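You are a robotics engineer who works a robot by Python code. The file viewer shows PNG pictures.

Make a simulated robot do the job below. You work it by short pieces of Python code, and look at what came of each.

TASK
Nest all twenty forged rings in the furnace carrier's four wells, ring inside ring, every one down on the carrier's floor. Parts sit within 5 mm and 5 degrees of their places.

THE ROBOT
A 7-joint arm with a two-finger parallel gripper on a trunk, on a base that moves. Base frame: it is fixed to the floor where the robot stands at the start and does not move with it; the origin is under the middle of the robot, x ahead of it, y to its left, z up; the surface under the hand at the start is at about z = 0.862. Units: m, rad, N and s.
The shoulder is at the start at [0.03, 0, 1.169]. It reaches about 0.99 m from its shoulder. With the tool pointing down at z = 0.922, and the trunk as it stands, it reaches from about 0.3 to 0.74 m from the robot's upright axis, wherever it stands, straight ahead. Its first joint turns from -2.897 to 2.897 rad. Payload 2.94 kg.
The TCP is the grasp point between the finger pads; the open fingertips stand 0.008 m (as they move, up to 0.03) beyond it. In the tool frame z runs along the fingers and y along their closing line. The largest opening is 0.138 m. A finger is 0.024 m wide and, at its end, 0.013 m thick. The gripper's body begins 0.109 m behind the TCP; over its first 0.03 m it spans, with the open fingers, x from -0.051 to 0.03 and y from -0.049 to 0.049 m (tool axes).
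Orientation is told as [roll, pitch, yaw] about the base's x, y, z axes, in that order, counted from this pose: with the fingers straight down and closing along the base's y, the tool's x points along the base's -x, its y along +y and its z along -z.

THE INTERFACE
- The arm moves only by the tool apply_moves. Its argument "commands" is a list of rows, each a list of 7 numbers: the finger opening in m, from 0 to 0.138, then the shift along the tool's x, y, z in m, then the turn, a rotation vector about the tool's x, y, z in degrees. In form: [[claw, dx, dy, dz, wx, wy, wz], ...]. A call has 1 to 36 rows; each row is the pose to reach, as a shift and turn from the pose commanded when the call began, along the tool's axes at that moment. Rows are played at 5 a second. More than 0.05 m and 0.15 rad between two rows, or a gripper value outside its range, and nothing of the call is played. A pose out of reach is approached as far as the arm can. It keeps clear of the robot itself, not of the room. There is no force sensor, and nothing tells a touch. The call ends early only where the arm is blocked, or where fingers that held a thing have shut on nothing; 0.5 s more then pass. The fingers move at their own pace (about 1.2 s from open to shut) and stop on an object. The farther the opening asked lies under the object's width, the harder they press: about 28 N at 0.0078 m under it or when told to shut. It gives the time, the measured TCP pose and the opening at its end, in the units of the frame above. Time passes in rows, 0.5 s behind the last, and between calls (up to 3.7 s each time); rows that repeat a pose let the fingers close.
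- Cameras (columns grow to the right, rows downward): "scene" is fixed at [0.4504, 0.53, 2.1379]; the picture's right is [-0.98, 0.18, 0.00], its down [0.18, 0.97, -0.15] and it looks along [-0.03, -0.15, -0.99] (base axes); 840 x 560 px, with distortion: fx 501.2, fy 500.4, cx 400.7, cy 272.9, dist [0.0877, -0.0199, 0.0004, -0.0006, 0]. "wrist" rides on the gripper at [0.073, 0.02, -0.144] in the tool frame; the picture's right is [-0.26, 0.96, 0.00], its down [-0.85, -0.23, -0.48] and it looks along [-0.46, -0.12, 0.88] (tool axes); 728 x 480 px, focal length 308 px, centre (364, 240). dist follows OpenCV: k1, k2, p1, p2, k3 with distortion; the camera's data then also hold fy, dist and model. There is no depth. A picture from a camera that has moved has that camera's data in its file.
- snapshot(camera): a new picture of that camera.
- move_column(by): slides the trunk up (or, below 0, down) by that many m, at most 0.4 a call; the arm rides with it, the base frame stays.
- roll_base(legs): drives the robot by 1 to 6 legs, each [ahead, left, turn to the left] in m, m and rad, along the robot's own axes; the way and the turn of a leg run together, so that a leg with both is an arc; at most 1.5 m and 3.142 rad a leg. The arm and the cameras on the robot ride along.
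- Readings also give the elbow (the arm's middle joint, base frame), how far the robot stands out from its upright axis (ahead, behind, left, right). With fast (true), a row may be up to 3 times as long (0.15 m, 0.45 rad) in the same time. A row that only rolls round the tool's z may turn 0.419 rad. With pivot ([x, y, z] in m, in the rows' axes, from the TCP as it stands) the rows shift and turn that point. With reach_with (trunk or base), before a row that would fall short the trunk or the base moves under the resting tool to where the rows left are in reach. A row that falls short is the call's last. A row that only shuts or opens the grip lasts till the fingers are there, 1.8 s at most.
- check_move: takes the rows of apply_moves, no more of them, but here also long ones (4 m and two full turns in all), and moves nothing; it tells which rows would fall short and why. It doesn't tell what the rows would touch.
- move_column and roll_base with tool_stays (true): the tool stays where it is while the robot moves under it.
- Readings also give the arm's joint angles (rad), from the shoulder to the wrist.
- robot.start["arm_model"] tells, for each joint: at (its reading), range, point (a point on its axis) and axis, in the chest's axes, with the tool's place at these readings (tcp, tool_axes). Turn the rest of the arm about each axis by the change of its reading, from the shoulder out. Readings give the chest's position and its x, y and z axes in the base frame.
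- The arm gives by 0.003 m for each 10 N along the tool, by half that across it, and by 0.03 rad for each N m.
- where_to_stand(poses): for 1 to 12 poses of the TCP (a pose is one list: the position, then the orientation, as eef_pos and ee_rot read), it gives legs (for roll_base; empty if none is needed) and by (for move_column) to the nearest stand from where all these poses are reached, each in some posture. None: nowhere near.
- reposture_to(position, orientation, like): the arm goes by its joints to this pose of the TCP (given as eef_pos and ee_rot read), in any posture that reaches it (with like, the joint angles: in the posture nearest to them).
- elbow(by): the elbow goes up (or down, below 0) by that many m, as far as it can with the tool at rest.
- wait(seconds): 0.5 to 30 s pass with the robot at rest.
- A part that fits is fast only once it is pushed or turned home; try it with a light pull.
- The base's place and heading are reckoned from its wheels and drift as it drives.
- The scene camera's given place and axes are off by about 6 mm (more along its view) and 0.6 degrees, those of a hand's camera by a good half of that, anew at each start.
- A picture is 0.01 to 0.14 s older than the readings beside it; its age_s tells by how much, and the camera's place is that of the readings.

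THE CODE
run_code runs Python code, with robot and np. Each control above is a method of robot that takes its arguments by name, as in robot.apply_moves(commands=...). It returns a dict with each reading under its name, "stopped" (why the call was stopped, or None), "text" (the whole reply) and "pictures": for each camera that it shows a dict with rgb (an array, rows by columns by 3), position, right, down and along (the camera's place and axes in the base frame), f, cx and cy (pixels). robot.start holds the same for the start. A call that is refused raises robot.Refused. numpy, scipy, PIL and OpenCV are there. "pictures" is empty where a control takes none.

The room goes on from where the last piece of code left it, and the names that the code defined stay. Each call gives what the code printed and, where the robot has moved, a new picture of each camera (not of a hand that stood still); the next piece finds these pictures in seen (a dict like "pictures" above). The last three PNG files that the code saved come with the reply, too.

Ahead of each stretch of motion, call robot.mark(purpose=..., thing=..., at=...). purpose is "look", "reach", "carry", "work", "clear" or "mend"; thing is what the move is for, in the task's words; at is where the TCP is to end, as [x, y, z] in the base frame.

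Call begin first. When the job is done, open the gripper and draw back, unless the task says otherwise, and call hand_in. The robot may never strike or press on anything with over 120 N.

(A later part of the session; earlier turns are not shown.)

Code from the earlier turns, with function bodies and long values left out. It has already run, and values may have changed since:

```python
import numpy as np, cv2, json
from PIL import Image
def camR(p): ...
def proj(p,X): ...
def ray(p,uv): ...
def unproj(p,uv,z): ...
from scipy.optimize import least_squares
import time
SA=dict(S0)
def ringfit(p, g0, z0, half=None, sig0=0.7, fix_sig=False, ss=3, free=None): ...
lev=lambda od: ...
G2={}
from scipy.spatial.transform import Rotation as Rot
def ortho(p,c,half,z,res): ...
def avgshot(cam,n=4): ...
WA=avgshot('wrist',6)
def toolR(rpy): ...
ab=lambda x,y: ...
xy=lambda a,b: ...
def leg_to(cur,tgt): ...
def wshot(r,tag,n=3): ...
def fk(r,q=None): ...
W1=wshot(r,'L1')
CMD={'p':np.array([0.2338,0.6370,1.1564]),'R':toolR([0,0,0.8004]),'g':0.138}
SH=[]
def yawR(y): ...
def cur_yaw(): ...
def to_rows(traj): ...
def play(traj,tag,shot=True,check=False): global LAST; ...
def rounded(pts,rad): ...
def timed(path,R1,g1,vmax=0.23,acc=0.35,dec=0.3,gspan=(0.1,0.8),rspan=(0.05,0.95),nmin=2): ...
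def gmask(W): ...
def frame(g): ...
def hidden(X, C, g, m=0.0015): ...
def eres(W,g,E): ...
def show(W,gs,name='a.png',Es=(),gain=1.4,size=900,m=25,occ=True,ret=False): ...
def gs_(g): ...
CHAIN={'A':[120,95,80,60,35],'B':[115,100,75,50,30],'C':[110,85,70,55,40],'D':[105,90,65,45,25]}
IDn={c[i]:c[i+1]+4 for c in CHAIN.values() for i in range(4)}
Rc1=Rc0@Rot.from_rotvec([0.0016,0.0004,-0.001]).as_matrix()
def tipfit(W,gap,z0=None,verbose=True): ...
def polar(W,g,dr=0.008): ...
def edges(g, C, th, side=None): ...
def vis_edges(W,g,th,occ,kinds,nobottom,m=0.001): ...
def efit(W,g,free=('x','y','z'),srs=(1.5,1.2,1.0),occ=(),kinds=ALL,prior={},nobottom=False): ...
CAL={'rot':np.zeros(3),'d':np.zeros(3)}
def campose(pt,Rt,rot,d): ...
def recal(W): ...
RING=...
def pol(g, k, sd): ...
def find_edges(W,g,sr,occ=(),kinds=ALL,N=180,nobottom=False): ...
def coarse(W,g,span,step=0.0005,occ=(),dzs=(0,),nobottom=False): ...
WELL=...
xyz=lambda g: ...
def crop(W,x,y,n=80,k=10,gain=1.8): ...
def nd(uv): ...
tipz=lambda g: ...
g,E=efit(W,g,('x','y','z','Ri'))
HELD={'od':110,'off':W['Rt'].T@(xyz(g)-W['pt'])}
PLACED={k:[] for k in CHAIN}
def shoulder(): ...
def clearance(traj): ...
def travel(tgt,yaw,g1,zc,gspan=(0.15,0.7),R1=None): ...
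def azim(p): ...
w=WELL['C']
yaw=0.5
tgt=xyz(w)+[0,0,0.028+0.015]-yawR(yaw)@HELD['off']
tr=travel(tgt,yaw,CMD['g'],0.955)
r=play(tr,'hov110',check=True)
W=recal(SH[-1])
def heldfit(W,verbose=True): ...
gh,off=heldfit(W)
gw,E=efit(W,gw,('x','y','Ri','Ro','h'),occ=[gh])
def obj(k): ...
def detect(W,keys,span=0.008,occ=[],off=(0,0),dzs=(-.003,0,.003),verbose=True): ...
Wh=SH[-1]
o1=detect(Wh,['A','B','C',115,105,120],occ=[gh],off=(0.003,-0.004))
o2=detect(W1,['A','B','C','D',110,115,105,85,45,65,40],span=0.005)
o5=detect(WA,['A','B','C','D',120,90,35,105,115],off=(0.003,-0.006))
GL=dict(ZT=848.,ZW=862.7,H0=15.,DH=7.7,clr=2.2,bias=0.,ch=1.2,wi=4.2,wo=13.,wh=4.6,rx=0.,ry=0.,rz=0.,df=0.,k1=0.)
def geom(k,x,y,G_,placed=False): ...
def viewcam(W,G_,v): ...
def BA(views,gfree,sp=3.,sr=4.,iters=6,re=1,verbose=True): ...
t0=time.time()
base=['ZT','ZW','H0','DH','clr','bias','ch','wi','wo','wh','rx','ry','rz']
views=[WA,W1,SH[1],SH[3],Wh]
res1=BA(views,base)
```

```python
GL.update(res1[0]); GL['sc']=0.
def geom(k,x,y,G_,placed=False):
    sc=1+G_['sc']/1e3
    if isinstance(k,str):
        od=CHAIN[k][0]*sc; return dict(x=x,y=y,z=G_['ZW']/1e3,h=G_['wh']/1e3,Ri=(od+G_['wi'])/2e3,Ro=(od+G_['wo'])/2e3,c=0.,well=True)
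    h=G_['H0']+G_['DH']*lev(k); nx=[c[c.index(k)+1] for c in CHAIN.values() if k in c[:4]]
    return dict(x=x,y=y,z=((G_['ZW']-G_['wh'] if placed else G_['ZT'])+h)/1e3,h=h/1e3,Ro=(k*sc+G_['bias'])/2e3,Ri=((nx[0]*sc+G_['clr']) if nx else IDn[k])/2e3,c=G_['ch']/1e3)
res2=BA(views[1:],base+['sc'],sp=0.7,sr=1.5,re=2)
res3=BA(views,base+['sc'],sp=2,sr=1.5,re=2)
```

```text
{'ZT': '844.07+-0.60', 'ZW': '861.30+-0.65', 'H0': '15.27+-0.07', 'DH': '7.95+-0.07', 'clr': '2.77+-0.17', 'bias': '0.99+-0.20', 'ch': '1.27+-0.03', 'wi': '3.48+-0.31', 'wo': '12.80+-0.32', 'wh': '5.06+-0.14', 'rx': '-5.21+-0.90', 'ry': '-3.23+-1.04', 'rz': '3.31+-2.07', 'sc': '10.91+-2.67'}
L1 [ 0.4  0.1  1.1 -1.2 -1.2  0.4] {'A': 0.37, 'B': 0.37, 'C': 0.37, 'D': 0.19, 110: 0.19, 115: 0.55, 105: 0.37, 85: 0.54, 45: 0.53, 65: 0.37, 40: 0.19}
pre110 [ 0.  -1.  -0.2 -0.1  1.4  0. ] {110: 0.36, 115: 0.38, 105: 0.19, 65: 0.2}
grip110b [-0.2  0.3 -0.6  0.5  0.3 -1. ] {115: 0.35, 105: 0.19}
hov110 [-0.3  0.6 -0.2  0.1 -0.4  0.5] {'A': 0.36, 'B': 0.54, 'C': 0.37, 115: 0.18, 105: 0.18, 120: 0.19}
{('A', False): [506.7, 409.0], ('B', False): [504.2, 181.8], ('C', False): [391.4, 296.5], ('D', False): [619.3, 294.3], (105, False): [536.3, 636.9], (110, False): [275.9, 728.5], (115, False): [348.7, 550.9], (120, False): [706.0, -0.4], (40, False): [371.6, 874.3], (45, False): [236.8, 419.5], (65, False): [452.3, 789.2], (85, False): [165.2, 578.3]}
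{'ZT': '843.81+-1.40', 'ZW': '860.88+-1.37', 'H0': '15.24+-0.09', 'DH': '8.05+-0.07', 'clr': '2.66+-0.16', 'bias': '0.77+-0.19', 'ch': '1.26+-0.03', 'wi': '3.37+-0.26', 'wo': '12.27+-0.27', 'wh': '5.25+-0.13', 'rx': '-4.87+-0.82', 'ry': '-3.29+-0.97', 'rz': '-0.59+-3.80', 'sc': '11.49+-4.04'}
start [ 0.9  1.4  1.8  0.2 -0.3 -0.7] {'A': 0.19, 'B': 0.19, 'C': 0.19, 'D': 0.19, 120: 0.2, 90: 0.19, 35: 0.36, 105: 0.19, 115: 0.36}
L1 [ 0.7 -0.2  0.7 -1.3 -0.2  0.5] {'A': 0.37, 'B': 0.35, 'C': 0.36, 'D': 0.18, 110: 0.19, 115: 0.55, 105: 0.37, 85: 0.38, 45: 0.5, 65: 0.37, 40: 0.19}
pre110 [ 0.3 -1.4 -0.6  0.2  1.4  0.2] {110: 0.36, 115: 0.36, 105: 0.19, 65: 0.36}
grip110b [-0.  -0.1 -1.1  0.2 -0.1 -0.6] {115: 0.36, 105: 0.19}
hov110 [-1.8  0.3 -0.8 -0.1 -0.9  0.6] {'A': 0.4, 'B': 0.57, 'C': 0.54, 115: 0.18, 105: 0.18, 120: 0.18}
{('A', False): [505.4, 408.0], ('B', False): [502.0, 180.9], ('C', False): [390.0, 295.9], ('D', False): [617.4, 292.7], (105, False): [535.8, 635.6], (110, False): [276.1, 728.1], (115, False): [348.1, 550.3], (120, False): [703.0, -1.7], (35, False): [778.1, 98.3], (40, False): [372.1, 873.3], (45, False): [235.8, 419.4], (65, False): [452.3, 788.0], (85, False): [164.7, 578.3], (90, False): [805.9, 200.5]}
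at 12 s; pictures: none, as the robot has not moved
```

```python
TIPC=Rc1@(np.array([-0.4742,-0.1294,1])*0.1568); LIP=0
GL.update(res3[0])
res3=BA(views,base+['sc'],sp=1,sr=1.5,re=2)
GL.update(res3[0]); CAL['rot']=np.array([GL['rx'],GL['ry'],GL['rz']])/1e3
for V in [WA]+SH: recal(V)
# scene camera correction from the known rings, then all ring places
def scene_cal(pos):
    ks=[k[0] for k in pos if not isinstance(k[0],str) and not k[1]]
    def cam(q):
        A=camR(SA)@Rot.from_rotvec(q[3:]/1e3).as_matrix(); return dict(SA,position=SA['position']+q[:3]/1e3,right=A[0],down=A[1],along=A[2])
    X=np.array([xyz(geom(k,*pos[k,False]/1e3,GL)) for k in ks]); U=np.array([SUV[k] for k in ks])
    o=least_squares(lambda q:np.r_[(proj(cam(q),X)-U).ravel()/0.3,q[:3]/8,q[3:]/10],np.zeros(6)); print(o.x.round(1),(o.fun[:-6]*0.3).round(1))
    return cam(o.x)
SUV={k:proj(SA,[g[0],g[1],0.862+g[4]])[0] for k,g in G2.items()}
SC=scene_cal(res3[1])
for k in RING:
    g=geom(k,0,0,GL); g['x'],g['y']=(res3[1][k,False]/1e3 if (k,False) in res3[1] else unproj(SC,SUV[k],g['z'])[0,:2]); RING[k]=g
for k in WELL: WELL[k]=geom(k,*res3[1][k,False]/1e3,GL)
tipz=lambda g:0.008+1.04*(np.sqrt(0.08**2-(g/2-0.014)**2)-0.058)
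W=SH[-1]; HELD['off']=np.array([0.001,0,0.0115])
gh,off=heldfit(W); HELD['off']=off
gw=coarse(W,WELL['C'],0.003,occ=[gh]); 
for fr in (('x','y'),('x','y','z'),('x','y','Ri','Ro','h')):
    gw_,E=efit(W,gw,fr,occ=[gh]); print(gs_(gw_))
print(tipz(0.1118))
```

```text
{'ZT': '847.58+-0.73', 'ZW': '864.64+-0.74', 'H0': '15.22+-0.07', 'DH': '8.04+-0.06', 'clr': '2.66+-0.16', 'bias': '0.78+-0.19', 'ch': '1.26+-0.03', 'wi': '3.35+-0.26', 'wo': '12.20+-0.26', 'wh': '5.24+-0.13', 'rx': '-4.66+-0.80', 'ry': '-2.89+-0.95', 'rz': '-0.54+-2.06', 'sc': '10.25+-2.68'}
start [ 0.8  0.7  1.3  0.4 -0.8 -0.9] {'A': 0.18, 'B': 0.19, 'C': 0.19, 'D': 0.19, 120: 0.19, 90: 0.19, 35: 0.37, 105: 0.19, 115: 0.37}
L1 [ 0.8 -0.2  0.6 -1.4 -0.4  0.5] {'A': 0.37, 'B': 0.37, 'C': 0.37, 'D': 0.19, 110: 0.19, 115: 0.55, 105: 0.37, 85: 0.39, 45: 0.54, 65: 0.37, 40: 0.19}
pre110 [ 0.1 -1.1 -0.4 -0.1  1.4  0.3] {110: 0.37, 115: 0.37, 105: 0.19, 65: 0.37}
grip110b [-0.2  0.2 -0.8  0.2  0.1 -0.5] {115: 0.36, 105: 0.19}
hov110 [-1.5  0.3 -0.7 -0.2 -0.8  0.7] {'A': 0.38, 'B': 0.55, 'C': 0.38, 115: 0.18, 105: 0.18, 120: 0.19}
{('A', False): [503.8, 407.5], ('B', False): [500.4, 180.8], ('C', False): [388.6, 295.7], ('D', False): [615.6, 292.4], (105, False): [534.2, 634.8], (110, False): [274.8, 727.2], (115, False): [346.7, 549.6], (120, False): [700.9, -1.5], (35, False): [776.0, 98.3], (40, False): [370.7, 872.2], (45, False): [234.5, 418.9], (65, False): [450.8, 787.0], (85, False): [163.6, 577.6], (90, False): [803.8, 200.3]}
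[ -1.3   3.8   2.1 -13.3   4.5  11.1] [ 0.1 -0.2  0.  -0.3 -0.   0.1  0.   0.   0.  -0.1  0.   0.4 -0.1  0.3
  0.1  0.  -0.1 -0.1 -0.  -0.1]
held x 388.3 y 300.9 z 905.6 OD 111.91 ID 88.53 h 15.2 tilt 5 -1 n 656 e 0.35 in tool [ 1.43 -0.03 11.06]
x 390.6 y 295.2 z 864.6 OD 123.32 ID 114.47 h 5.2 tilt 0 0 n 141 e 0.55
x 389.8 y 295.4 z 865.8 OD 123.32 ID 114.47 h 5.2 tilt 0 0 n 142 e 0.32
x 390.0 y 295.4 z 864.6 OD 123.85 ID 114.98 h 4.4 tilt 0 0 n 143 e 0.14
0.01855575201717439
at 12 s; pictures: none, as the robot has not moved
```

```python
gw=gw_
d=np.r_[gw['x']-gh['x'],gw['y']-gh['y'],gw['z']+0.0035-(gh['z']-gh['h'])]; print(d)
tgt=CMD['p']+d
tr=timed(rounded([CMD['p'],tgt+[0,0,0.008],tgt],[(0.01,0.006)]),CMD['R'],CMD['g'],acc=0.2,dec=0.1)
r=play(tr,'low110')
W=recal(SH[-1]); print(W['pt'],W['pt']-CMD['p'])
gh,off=heldfit(W)
g2=coarse(W,gw,0.002,occ=[gh]); g2,E=efit(W,g2,('x','y'),occ=[gh]); print(gs_(g2))
for V,h_ in ((Wh,Wh['occ'][0]),(W,gh)):
    for k in ('A','B',115):
        g=coarse(V,obj(k),0.003,occ=[h_]); g,E=efit(V,g,('x','y','z'),occ=[h_]); print(V['tag'],k,gs_(g))
show(W,[gh,g2],size=1100,gain=1.8)
```

```text
[ 0.00177684 -0.00541198 -0.02221955]
low110 rows 5 t 13.6 pos [0.3907, 0.2986, 0.8938] err mm [ 1.1  1.5 -0.9] mrad [ 1. -2.  2.] gap 0.1118 stopped None
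[0.39177771 0.29754915 0.89534435] [0.00217548 0.00049894 0.00067586]
held x 390.5 y 296.9 z 884.3 OD 111.91 ID 88.53 h 15.2 tilt 1 -0 n 678 e 0.20 in tool [1.400e+00 1.000e-02 1.104e+01]
x 390.4 y 296.5 z 864.6 OD 123.85 ID 114.98 h 4.4 tilt 0 0 n 74 e 0.18
hov110 A x 504.5 y 406.7 z 866.6 OD 133.43 ID 124.58 h 5.2 tilt 0 0 n 194 e 0.37
hov110 B x 502.2 y 180.2 z 864.7 OD 128.38 ID 119.53 h 5.2 tilt 0 0 n 286 e 0.57
hov110 115 x 348.3 y 549.3 z 863.7 OD 116.96 ID 103.69 h 15.2 tilt 0 0 n 356 e 0.18
low110 A x 504.4 y 407.4 z 867.0 OD 133.43 ID 124.58 h 5.2 tilt 0 0 n 167 e 0.36
low110 B x 502.7 y 181.0 z 864.8 OD 128.38 ID 119.53 h 5.2 tilt 0 0 n 346 e 0.72
low110 115 x 349.1 y 550.9 z 862.5 OD 116.96 ID 103.69 h 15.2 tilt 0 0 n 262 e 0.19
at 14 s; pictures: scene, wrist, a.png
```

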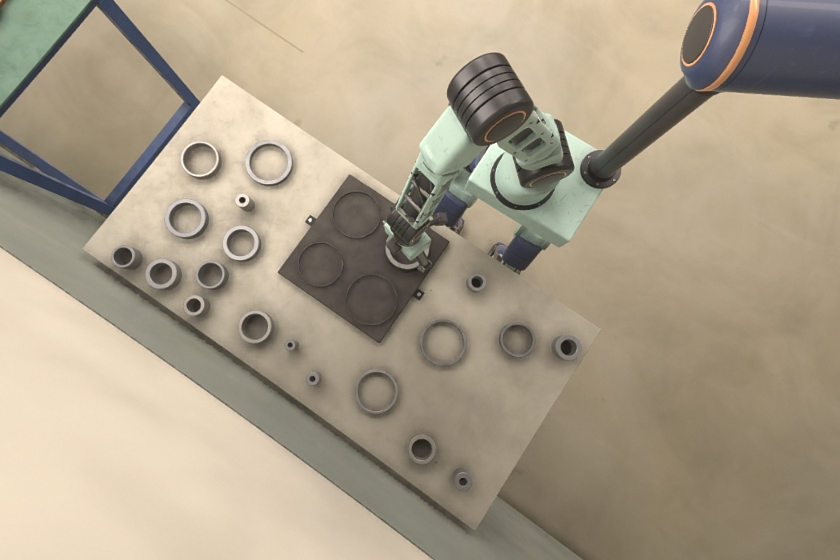

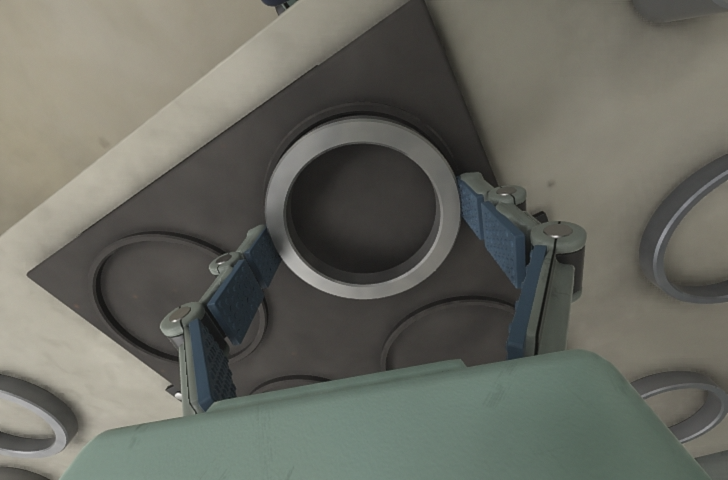

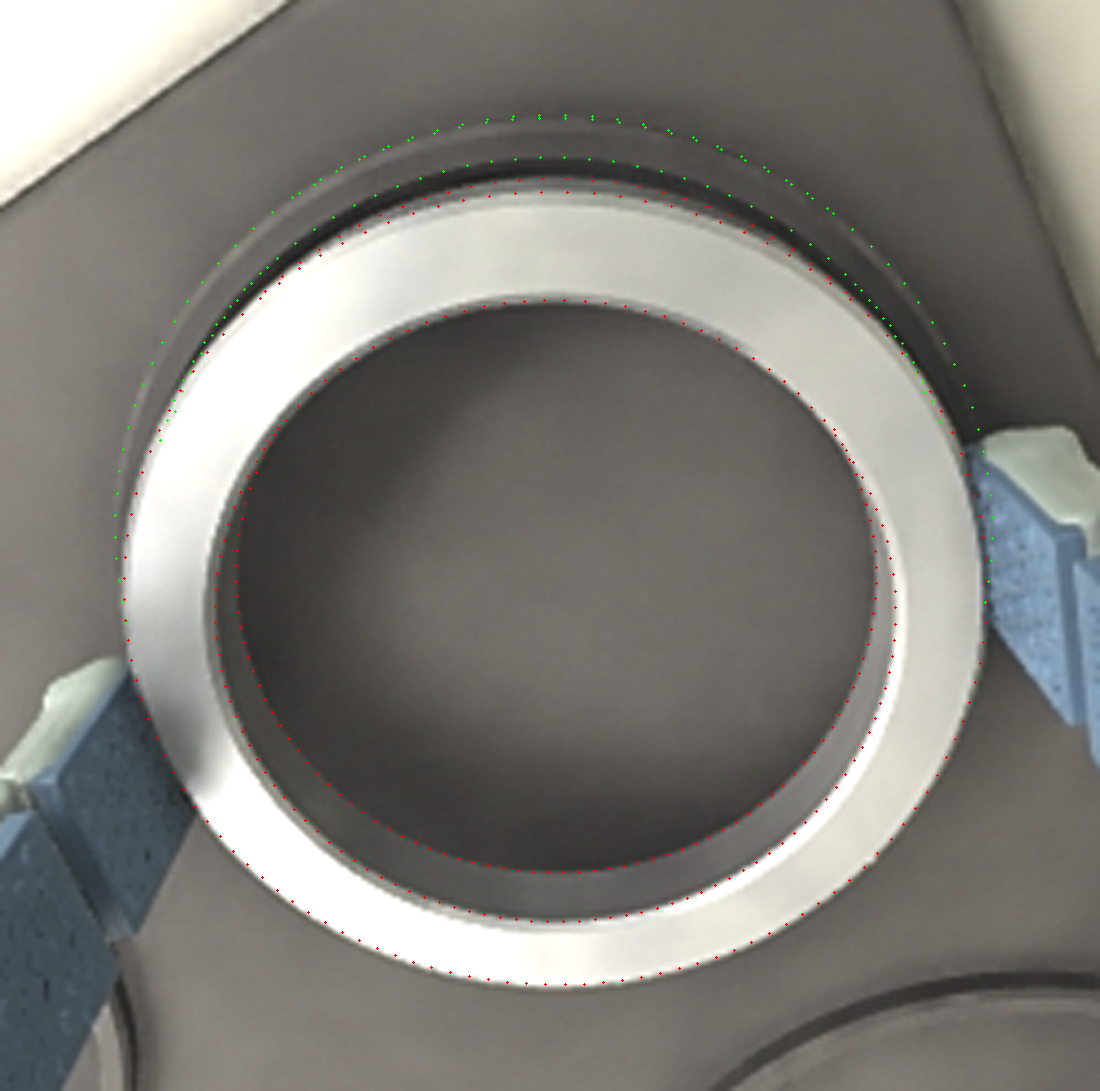

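```python
tgt=CMD['p']+[0,-0.0003,-0.0102]
r=play(timed(np.array([CMD['p'],tgt]),CMD['R'],CMD['g'],acc=0.2,dec=0.1),'set110')
W=recal(SH[-1]); print(W['pt'],W['pt']-CMD['p'],fk(r)[0]-CMD['p'])
gh,off=heldfit(W)
g2=coarse(W,gw,0.002,occ=[gh]); g2,E=efit(W,g2,('x','y'),occ=[gh]); print(gs_(g2))
for k in ('A','B',115):
    g=coarse(W,obj(k),0.003,occ=[gh]); g,E=efit(W,g,('x','y','z'),occ=[gh]); print(k,gs_(g))
show(W,[gh,g2],size=1100,gain=1.8)
for V in SH: print(V['tag'],((V['pt']-V['cmd']['p'])*1e3).round(1),((fk(V['r'])[0]-V['cmd']['p'])*1e3).round(1),((V['r']['eef_pos']-V['cmd']['p'])*1e3).round(1))
```

```text
set110 rows 3 t 14.4 pos [0.3883, 0.2975, 0.8873] err mm [-1.3  0.7  2.8] mrad [ 0.  0. -0.] gap 0.1118 stopped None
[0.39106952 0.29809609 0.88765047] [0.00146729 0.00134587 0.00318198] [0.00042393 0.00240906 0.00264123]
held x 389.8 y 297.4 z 876.6 OD 111.91 ID 88.53 h 15.2 tilt 1 -1 n 675 e 0.35 in tool [ 1.39  0.   11.07]
x 390.1 y 296.6 z 864.6 OD 123.85 ID 114.98 h 4.4 tilt 0 0 n 74 e 0.26
A x 504.5 y 407.4 z 866.9 OD 133.43 ID 124.58 h 5.2 tilt 0 0 n 153 e 0.37
B x 501.8 y 181.1 z 865.2 OD 128.38 ID 119.53 h 5.2 tilt 0 0 n 337 e 0.65
115 x 349.2 y 550.9 z 862.8 OD 116.96 ID 103.69 h 15.2 tilt 0 0 n 225 e 0.19
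L1 [-0.6  1.2 -0.3] [ 0.3 -0.1  0.2] [-0.2  0.1 -0.4]
pre110 [-0.6  2.1  0. ] [-0.6  1.6  0.5] [-0.8  2.5 -1.4]
grip110 [1.7 1.5 0.1] [0.6 1.8 0.5] [0.4 1.7 1.1]
grip110b [1.1 1.3 0.6] [0.5 1.4 0.1] [ 0.6  2.2 -1. ]
hov110 [ 1.7 -0.9 -0.3] [ 2.   0.5 -1.2] [ 0.4  0.1 -1.1]
low110 [2.2 0.5 0.7] [ 2.4  0.6 -0.2] [ 1.1  1.5 -0.9]
set110 [1.5 1.3 3.2] [0.4 2.4 2.6] [-1.3  0.7  2.8]
at 14 s; pictures: scene, wrist, a.png
```

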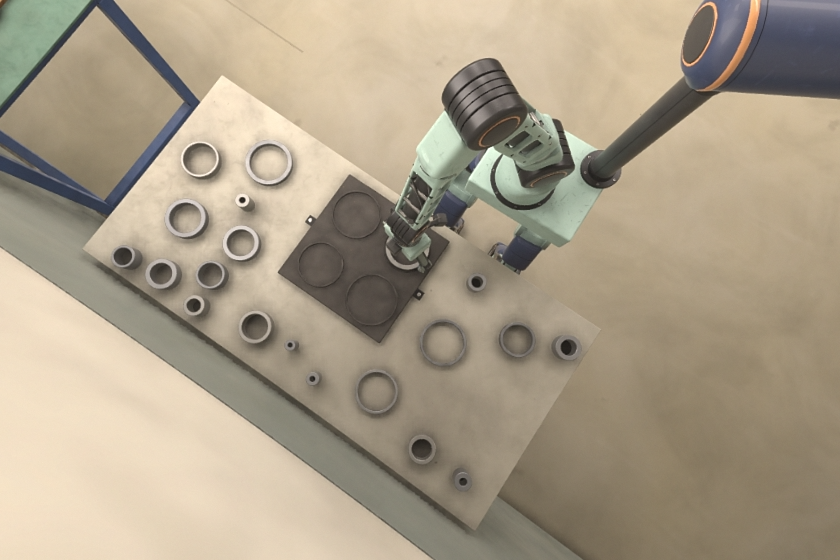

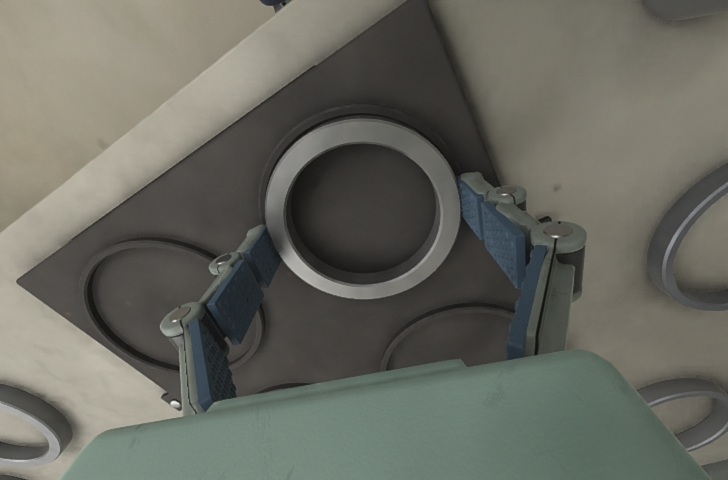

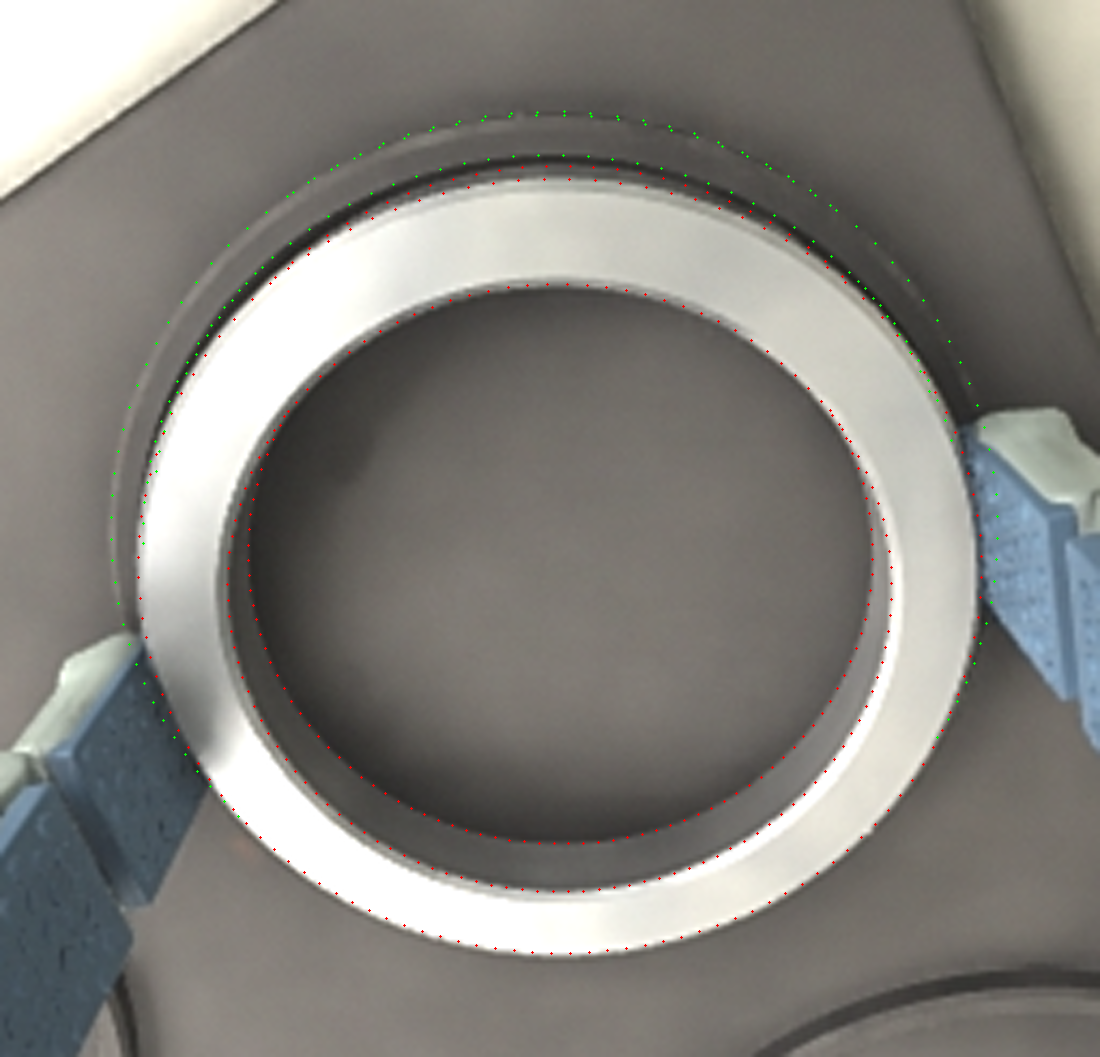

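```python
CMD['p']=CMD['p']+[0.0007,0.0012,-0.0002]
GL.update(ZW=865.8,wh=4.8,wi=3.4,wo=12.2,ZT=848.6)
def regeom():
    for k in RING:
        g=RING[k]; RING[k]=geom(k,g['x'],g['y'],GL,is_placed(k))
    for k in WELL: WELL[k]=geom(k,WELL[k]['x'],WELL[k]['y'],GL)
is_placed=lambda k:any(k in v for v in PLACED.values())
wellof=lambda od:[k for k in CHAIN if od in CHAIN[k]][0]
def finger_gap_to_others(od,yaw,gap):
    g=RING[od]; u=np.array([-np.sin(yaw),np.cos(yaw)]); v=np.array([np.cos(yaw),np.sin(yaw)]); m=1
    for k,o in RING.items():
        if k==od: continue
        d=(xyz(o)-xyz(g))[:2]; a,b=abs(d@u),abs(d@v)
        m=min(m,np.hypot(max(0,a-gap/2-0.016,gap/2-a),max(0,b-0.013))-o['Ro'])
    return m
def name(od): return '%d mm forged ring'%round(RING[od]['Ro']*2e3)
def release():
    global HELD
    od=HELD['od']; robot.mark(purpose='clear',thing=name(od),at=CMD['p'].tolist())
    r=play([(CMD['p'],CMD['R'],min(0.138,RING[od]['Ro']*2+0.014))],'open%d'%od)
    PLACED[wellof(od)].append(od); HELD=None
    W=recal(SH[-1]); W['placed']={k:True for k in RING if is_placed(k)}
    return survey(W,wellof(od))
def survey(W,wk,span=0.002):
    occ=[];out={}
    for k in PLACED[wk][::-1]+[wk]:
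        g=obj(k); g=geom(k,g['x'],g['y'],GL,True); zz=g['z']
        if k==PLACED[wk][-1]: g['x'],g['y']=W['pt'][:2] if W['tag'].startswith('open') else (g['x'],g['y'])
        nb=False if isinstance(k,str) else True
        g=coarse(W,g,span+0.001,occ=occ,nobottom=nb,dzs=(-.001,0,.001)); g,E=efit(W,g,('x','y','z'),occ=occ,nobottom=nb,prior={'z':0.002}); out[k]=g
        print('  ',k,gs_(g),'dz %.1f'%((g['z']-zz)*1e3)); occ.append(g)
    return out
def goto(od,yaw,extra=0.016):
    g=RING[od]; gap=min(0.138,2*g['Ro']+extra)
    print('reach %.3f azim %.2f finger room %.0f mm'%(np.linalg.norm((xyz(g)-shoulder())[:2]),azim(xyz(g)),finger_gap_to_others(od,yaw,gap)*1e3))
    assert finger_gap_to_others(od,yaw,gap)>0.008
    tgt=xyz(g)+[0,0,0.02+tipz(gap)]
    tr=travel(tgt,yaw,gap,0.965,gspan=(0.12,0.7))
    robot.mark(purpose='reach',thing=name(od),at=(xyz(g)+[0,0,tipz(2*g['Ro'])-0.006]).tolist())
    play(tr,'pre%d'%od,check=True)
    return look(od)
def look(od,span=0.007):
    W=recal(SH[-1]); W['placed']={k:True for k in RING if is_placed(k)}
    g=coarse(W,RING[od],span,step=0.0006,dzs=(-.002,0,.002)); g,E=efit(W,g,('x','y','z'),prior={'z':0.001}); W['det']={od:(g,E)}
    print('ring',gs_(g),'vs model',((xyz(g)-xyz(RING[od]))*1e3).round(1),'vs tool',((xyz(g)-W['pt'])*1e3).round(1))
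    print('free',gs_(efit(W,g,('x','y','z','Ri','h'))[0]))
    show(W,[g],size=700); return g
regeom(); RING[110].update(x=0.390,y=0.2965)
o=release()
for k,g in o.items(): obj(k).update(x=g['x'],y=g['y'])
regeom()
show(SH[-1],list(o.values()),'b.png',size=900,gain=1.8)
g=goto(115,0.9)
W=SH[-1]; Image.fromarray((W['rgb']*np.where(W['mask'][...,None],[1,.3,.3],1)).astype(np.uint8)).save('c.png')
```

```text
open110 rows 1 t 15.1 pos [0.3902, 0.2975, 0.8844] err mm [-0.1 -0.5  0.1] mrad [ 0.  0. -0.] gap 0.1258 stopped None
   110 x 389.1 y 298.5 z 875.9 OD 111.91 ID 88.53 h 15.2 tilt 0 0 n 554 e 0.36 dz -0.3
   C x 389.0 y 298.4 z 867.3 OD 123.33 ID 114.53 h 4.8 tilt 0 0 n 88 e 0.18 dz 1.5
reach 0.412 azim 0.94 finger room 68 mm
clearance 30 mm over 110
pre115 rows 12 t 18.0 pos [0.3479, 0.5497, 0.8943] err mm [1.2 0.1 0. ] mrad [-4. -0. -3.] gap 0.1326 stopped None
ring x 349.9 y 550.5 z 862.6 OD 116.96 ID 103.69 h 15.2 tilt 0 0 n 609 e 0.20 vs model [ 3.1  0.8 -1.2] vs tool [ -0.3   1.2 -31.2]
free x 349.6 y 550.4 z 863.4 OD 116.96 ID 103.15 h 15.2 tilt 0 0 n 603 e 0.18
at 18 s; pictures: scene, wrist, b.png, a.png, c.png
```

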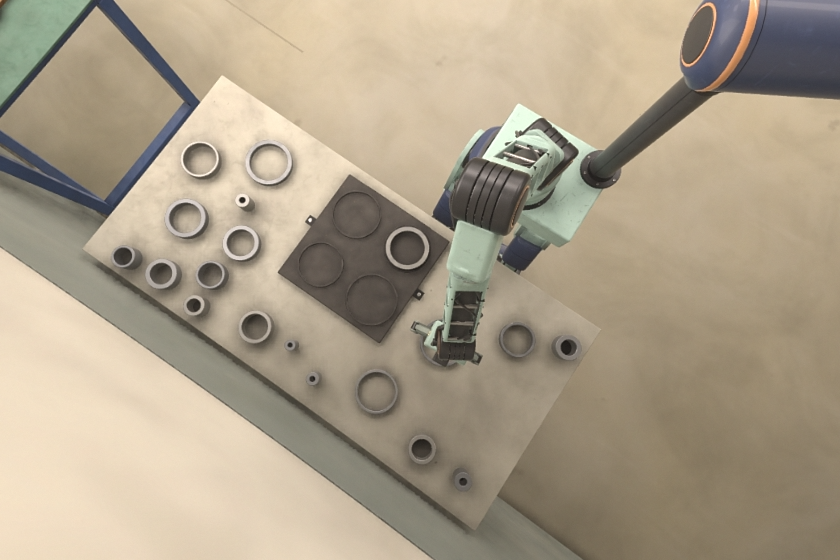

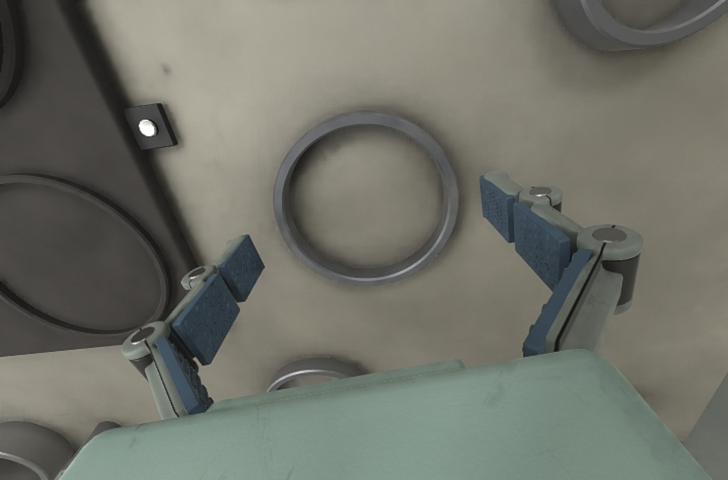

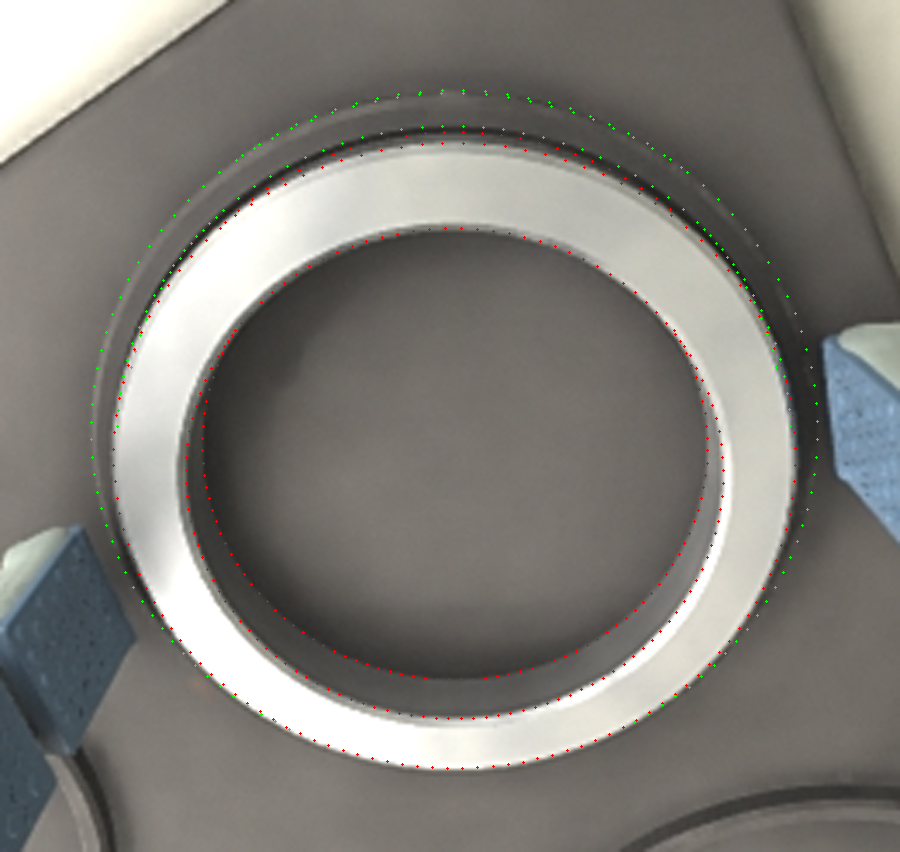

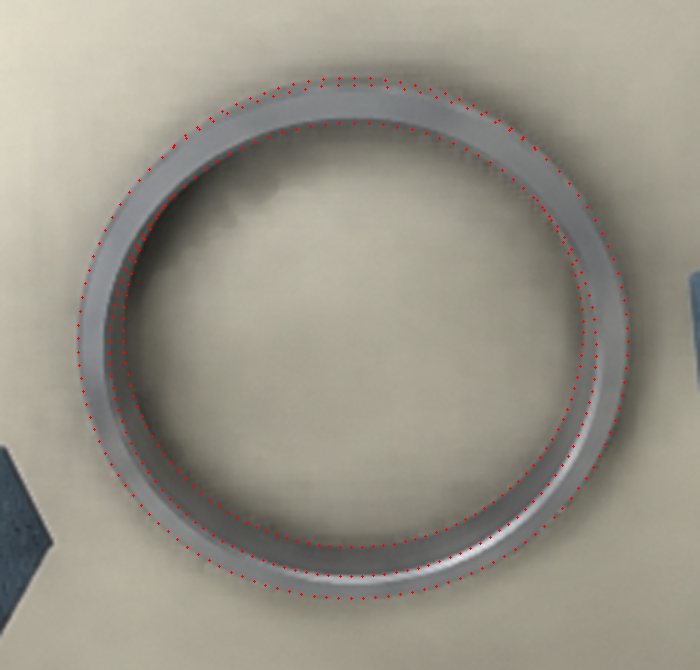

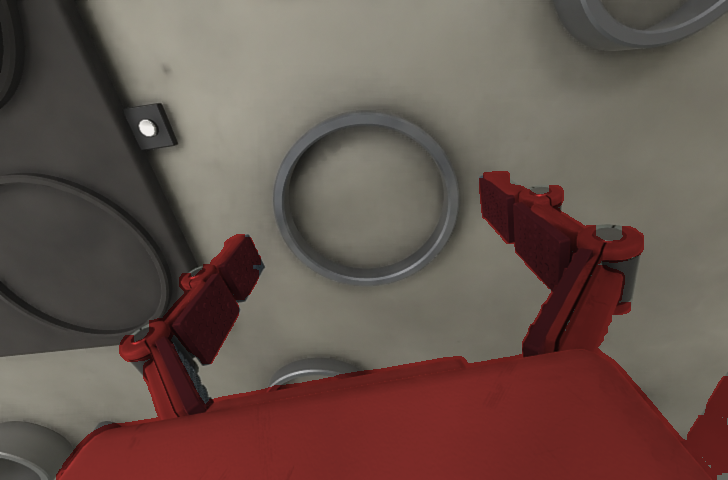

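```python
GL.update(clr=2.3,wi=3.7,wo=12.5); regeom()
def grip(od,g,depth):
    global HELD
    W=SH[-1]; D=2*RING[od]['Ro']
    des=xyz(g)+[0,0,tipz(D)-depth]; tgt=CMD['p']+des-W['pt']
    tr=timed(rounded([CMD['p'],tgt+[0,0,0.010],tgt],[(0.012,0.007)]),CMD['R'],CMD['g'],acc=0.3,dec=0.2)
    r=play(tr+[(tgt,CMD['R'],D-0.011)],'grip%d'%od)
    W=recal(SH[-1]); W['placed']={k:True for k in RING if is_placed(k)}
    HELD={'od':od,'off':np.array([0,0,tipz(D)-depth])}
    gh,off=heldfit(W,span=0.003); HELD['off']=off; HELD['gap']=r['finger_gap']; GAPS[od]=r['finger_gap']
    dep=tipz(D)-off[2]; print('depth %.1f gap-D %.2f'%(dep*1e3,(r['finger_gap']-D)*1e3))
    show(W,[gh],'b.png',size=600)
    assert abs(r['finger_gap']-D)<0.0015 and abs(dep-depth)<0.0016 and abs(off[0])<0.004
GAPS={110:0.1118}
def heldfit(W,verbose=True,span=0.001):
    g=dict(RING[HELD['od']]); g.update(zip('xyz',W['pt']+W['Rt']@HELD['off'])); g.update(tx=0,ty=0)
    g=coarse(W,g,span,dzs=(-.001,0,.001)); g,E=efit(W,g,('x','y','z','tx','ty'),prior={'tx':.005,'ty':.005,'z':0.002})
    off=W['Rt'].T@(xyz(g)-W['pt']); W['held']=(HELD['od'],g,E)
    if verbose: print('held',gs_(g),'in tool',(off*1e3).round(2))
    return g,off
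def target(od):
    wk=wellof(od); return PLACED[wk][-1] if PLACED[wk] else wk
def carry(yaw,H=0.007):
    od=HELD['od']; t=obj(target(od)); assert CHAIN[wellof(od)].index(od)==len(PLACED[wellof(od)])
    print('reach %.3f azim %.2f'%(np.linalg.norm((xyz(t)-shoulder())[:2]),azim(xyz(t))))
    tgt=xyz(t)+[0,0,H+RING[od]['h']]-yawR(yaw)@HELD['off']
    tr=travel(tgt,yaw,CMD['g'],0.935+RING[od]['h']+HELD['off'][2])
    robot.mark(purpose='carry',thing=name(od),at=(tgt-[0,0,H+t['h']]).tolist())
    r=play(tr,'hov%d'%od,check=True); print(r['joint angles'])
    return aim()
def aim(span=0.004):
    od=HELD['od']; wk=wellof(od); W=recal(SH[-1]); W['placed']={k:True for k in RING if is_placed(k)}; W['det']={}
    print('cam-cmd',((W['pt']-CMD['p'])*1e3).round(1))
    gh,off=heldfit(W); HELD['off']=off; W['occ']=[gh]
    ks=PLACED[wk][::-1]+[wk]; occ=[gh]; out=[]; sh=np.zeros(2)
    for i,k in enumerate(ks):
        g0=obj(k); nb=False if isinstance(k,str) else True
        g=coarse(W,dict(g0,x=g0['x']+sh[0],y=g0['y']+sh[1]),span if i==0 else 0.002,occ=occ,nobottom=nb); g,E=efit(W,g,('x','y'),occ=occ,nobottom=nb)
        gz,_=efit(W,g,('x','y','z'),occ=occ,nobottom=nb,srs=(1,))
        if i==0: sh=(xyz(g)-xyz(g0))[:2]
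        print('  ',k,gs_(g),'shift',((xyz(g)-xyz(g0))[:2]*1e3).round(1),'freez',((xyz(gz)-xyz(g))*1e3).round(1)); occ=occ+[g]; out.append(g); W['det'][k]=(g,E)
    bot=xyz(gh)-frame(gh)[:,2]*gh['h']
    print('target - top',((xyz(out[0])-xyz(gh))*1e3).round(1),'target - bottom',((xyz(out[0])-bot)*1e3).round(1))
    show(W,[gh]+out,size=1000,gain=1.7)
    return gh,out
grip(115,g,0.007)
gh,out=carry(0.3)
```

```text
grip115 rows 4 t 19.6 pos [0.3464, 0.5505, 0.8719] err mm [-0.1 -0.4 -1. ] mrad [-4. -0. -3.] gap 0.117 stopped None
held x 346.9 y 550.9 z 864.4 OD 116.96 ID 103.33 h 15.2 tilt -1 -0 n 664 e 0.18 in tool [-0.27  0.    8.87]
depth 8.0 gap-D 0.04
reach 0.396 azim -0.09
clearance 34 mm over B
hov115 rows 15 t 23.1 pos [0.501, 0.1811, 0.8981] err mm [0.9 0.3 1.2] mrad [-2.  0.  0.] gap 0.117 stopped None
[1.066, 0.522, 0.204, 2.15, -0.222, 0.489, -0.192]
cam-cmd [ 1.  -0.2  2.4]
held x 501.3 y 180.6 z 890.3 OD 116.96 ID 103.33 h 15.2 tilt -0 2 n 655 e 0.19 in tool [-0.26 -0.    9.06]
   B x 500.4 y 182.8 z 865.8 OD 128.68 ID 119.88 h 4.8 tilt 0 0 n 99 e 0.55 shift [0. 2.] freez [ 0.3 -0.4 -1. ]
target - top [ -0.9   2.2 -24.5] target - bottom [-0.9  2.2 -9.3]
at 23 s; pictures: scene, wrist, b.png, a.png
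```

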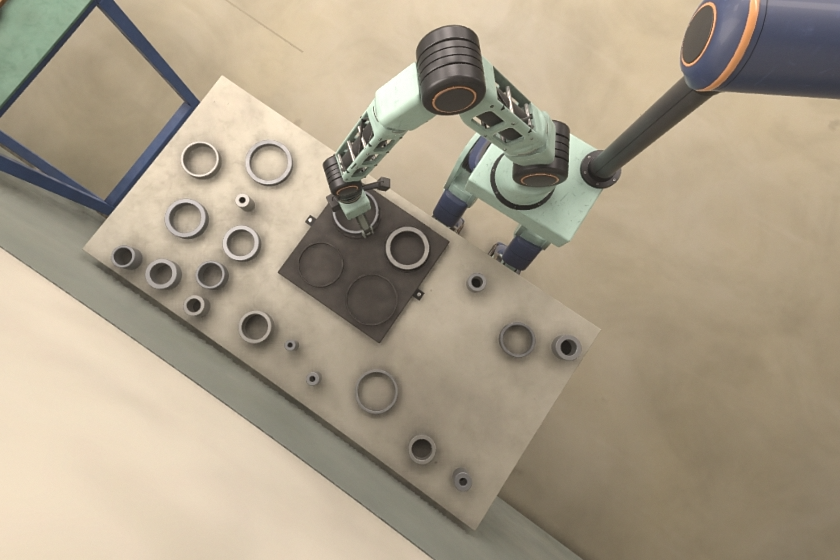

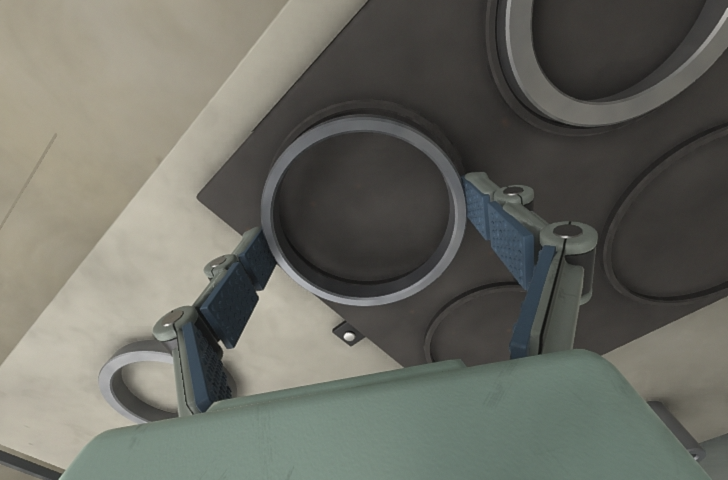

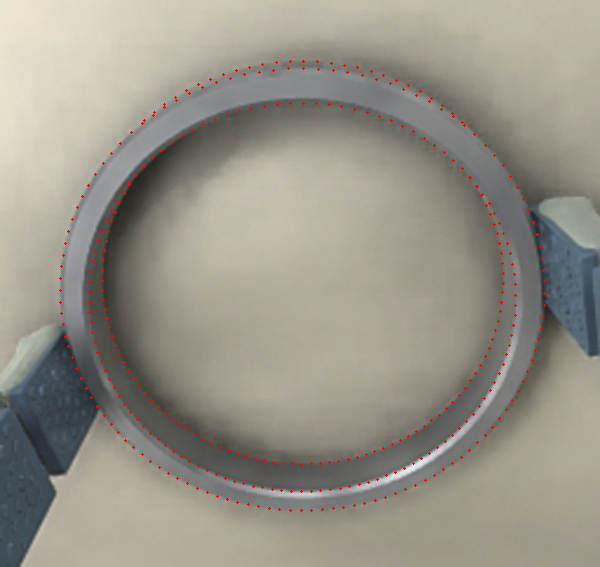

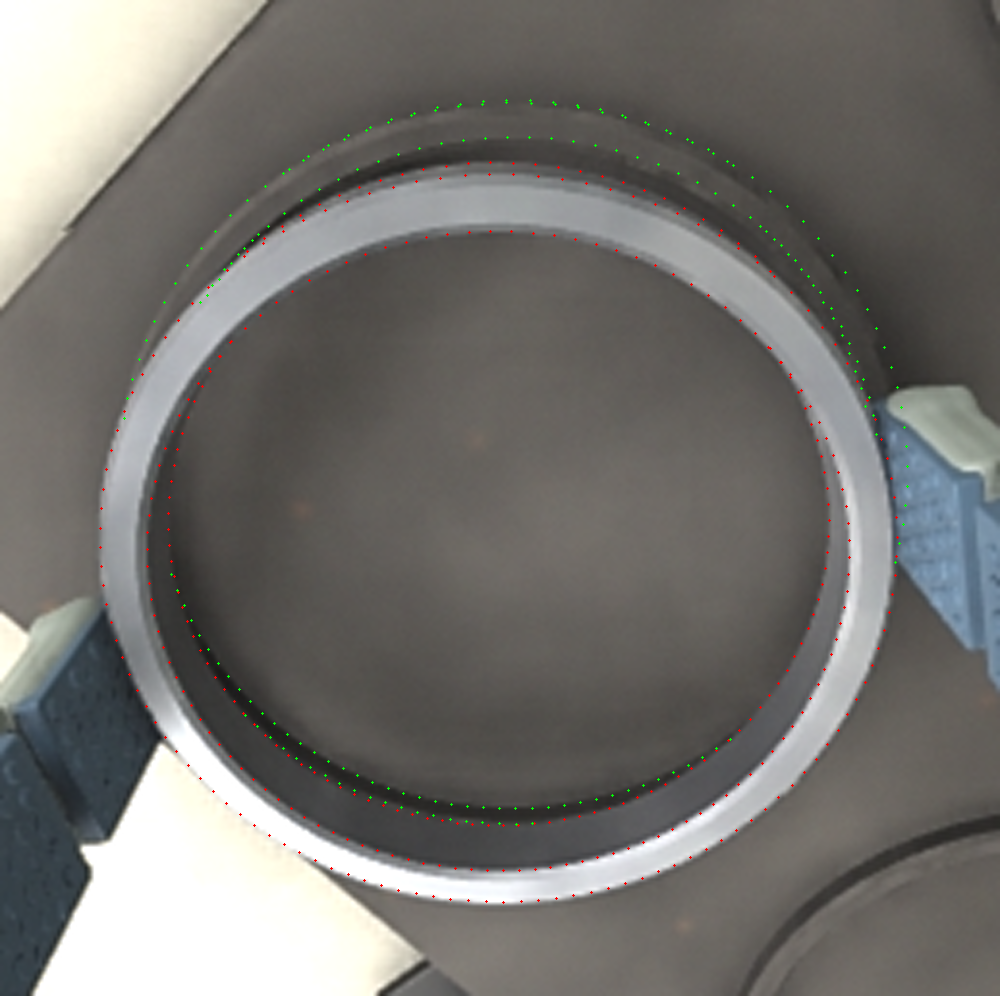

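```python
W=SH[-1]
for fr in (('x','y','z'),('x','y','Ri','Ro','h')):
    g,E=efit(W,out[0],fr,occ=[gh],srs=(2,2,1.5,1)); print(gs_(g))
im,rr=polar(W,g); Image.fromarray(np.clip((im.astype(float)-30)*3,0,255).astype(np.uint8)).save('a.png')
g110=efit(W,coarse(W,RING[110],0.004,nobottom=(0,)),('x','y','z'),nobottom=(0,))[0]; print(gs_(g110))
for k in 'ACD':
    g1=coarse(W,WELL[k],0.004,occ=[gh,g110])
    for fr in (('x','y','z'),('x','y','Ri','Ro','h')):
        print(k,gs_(efit(W,g1,fr,occ=[gh,g110],srs=(2,2,1.5,1))[0]))
Image.fromarray(np.hstack([crop(W,590,190,130,6,3.2),crop(SH[5],75,215,130,6,3.2)])).save('b.png')
```

```text
x 500.7 y 182.4 z 864.8 OD 128.68 ID 119.88 h 4.8 tilt 0 0 n 103 e 0.13
x 500.9 y 182.5 z 865.8 OD 129.01 ID 120.48 h 6.6 tilt 0 0 n 102 e 0.10
x 389.0 y 297.2 z 875.9 OD 111.91 ID 88.17 h 15.2 tilt 0 0 n 259 e 0.16
A x 504.9 y 410.2 z 863.4 OD 133.73 ID 124.93 h 4.8 tilt 0 0 n 220 e 0.29
A x 504.0 y 407.6 z 865.8 OD 132.88 ID 122.53 h 4.5 tilt 0 0 n 236 e 0.18
C x 389.6 y 297.1 z 866.0 OD 123.63 ID 114.83 h 4.8 tilt 0 0 n 91 e 0.18
C x 389.7 y 297.1 z 865.8 OD 123.56 ID 114.60 h 4.5 tilt 0 0 n 88 e 0.18
D x 615.0 y 293.5 z 866.1 OD 118.58 ID 109.78 h 4.8 tilt 0 0 n 144 e 0.36
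D x 615.5 y 293.7 z 865.8 OD 119.43 ID 109.44 h 4.4 tilt 0 0 n 144 e 0.19
at 23 s; pictures: a.png, b.png
```

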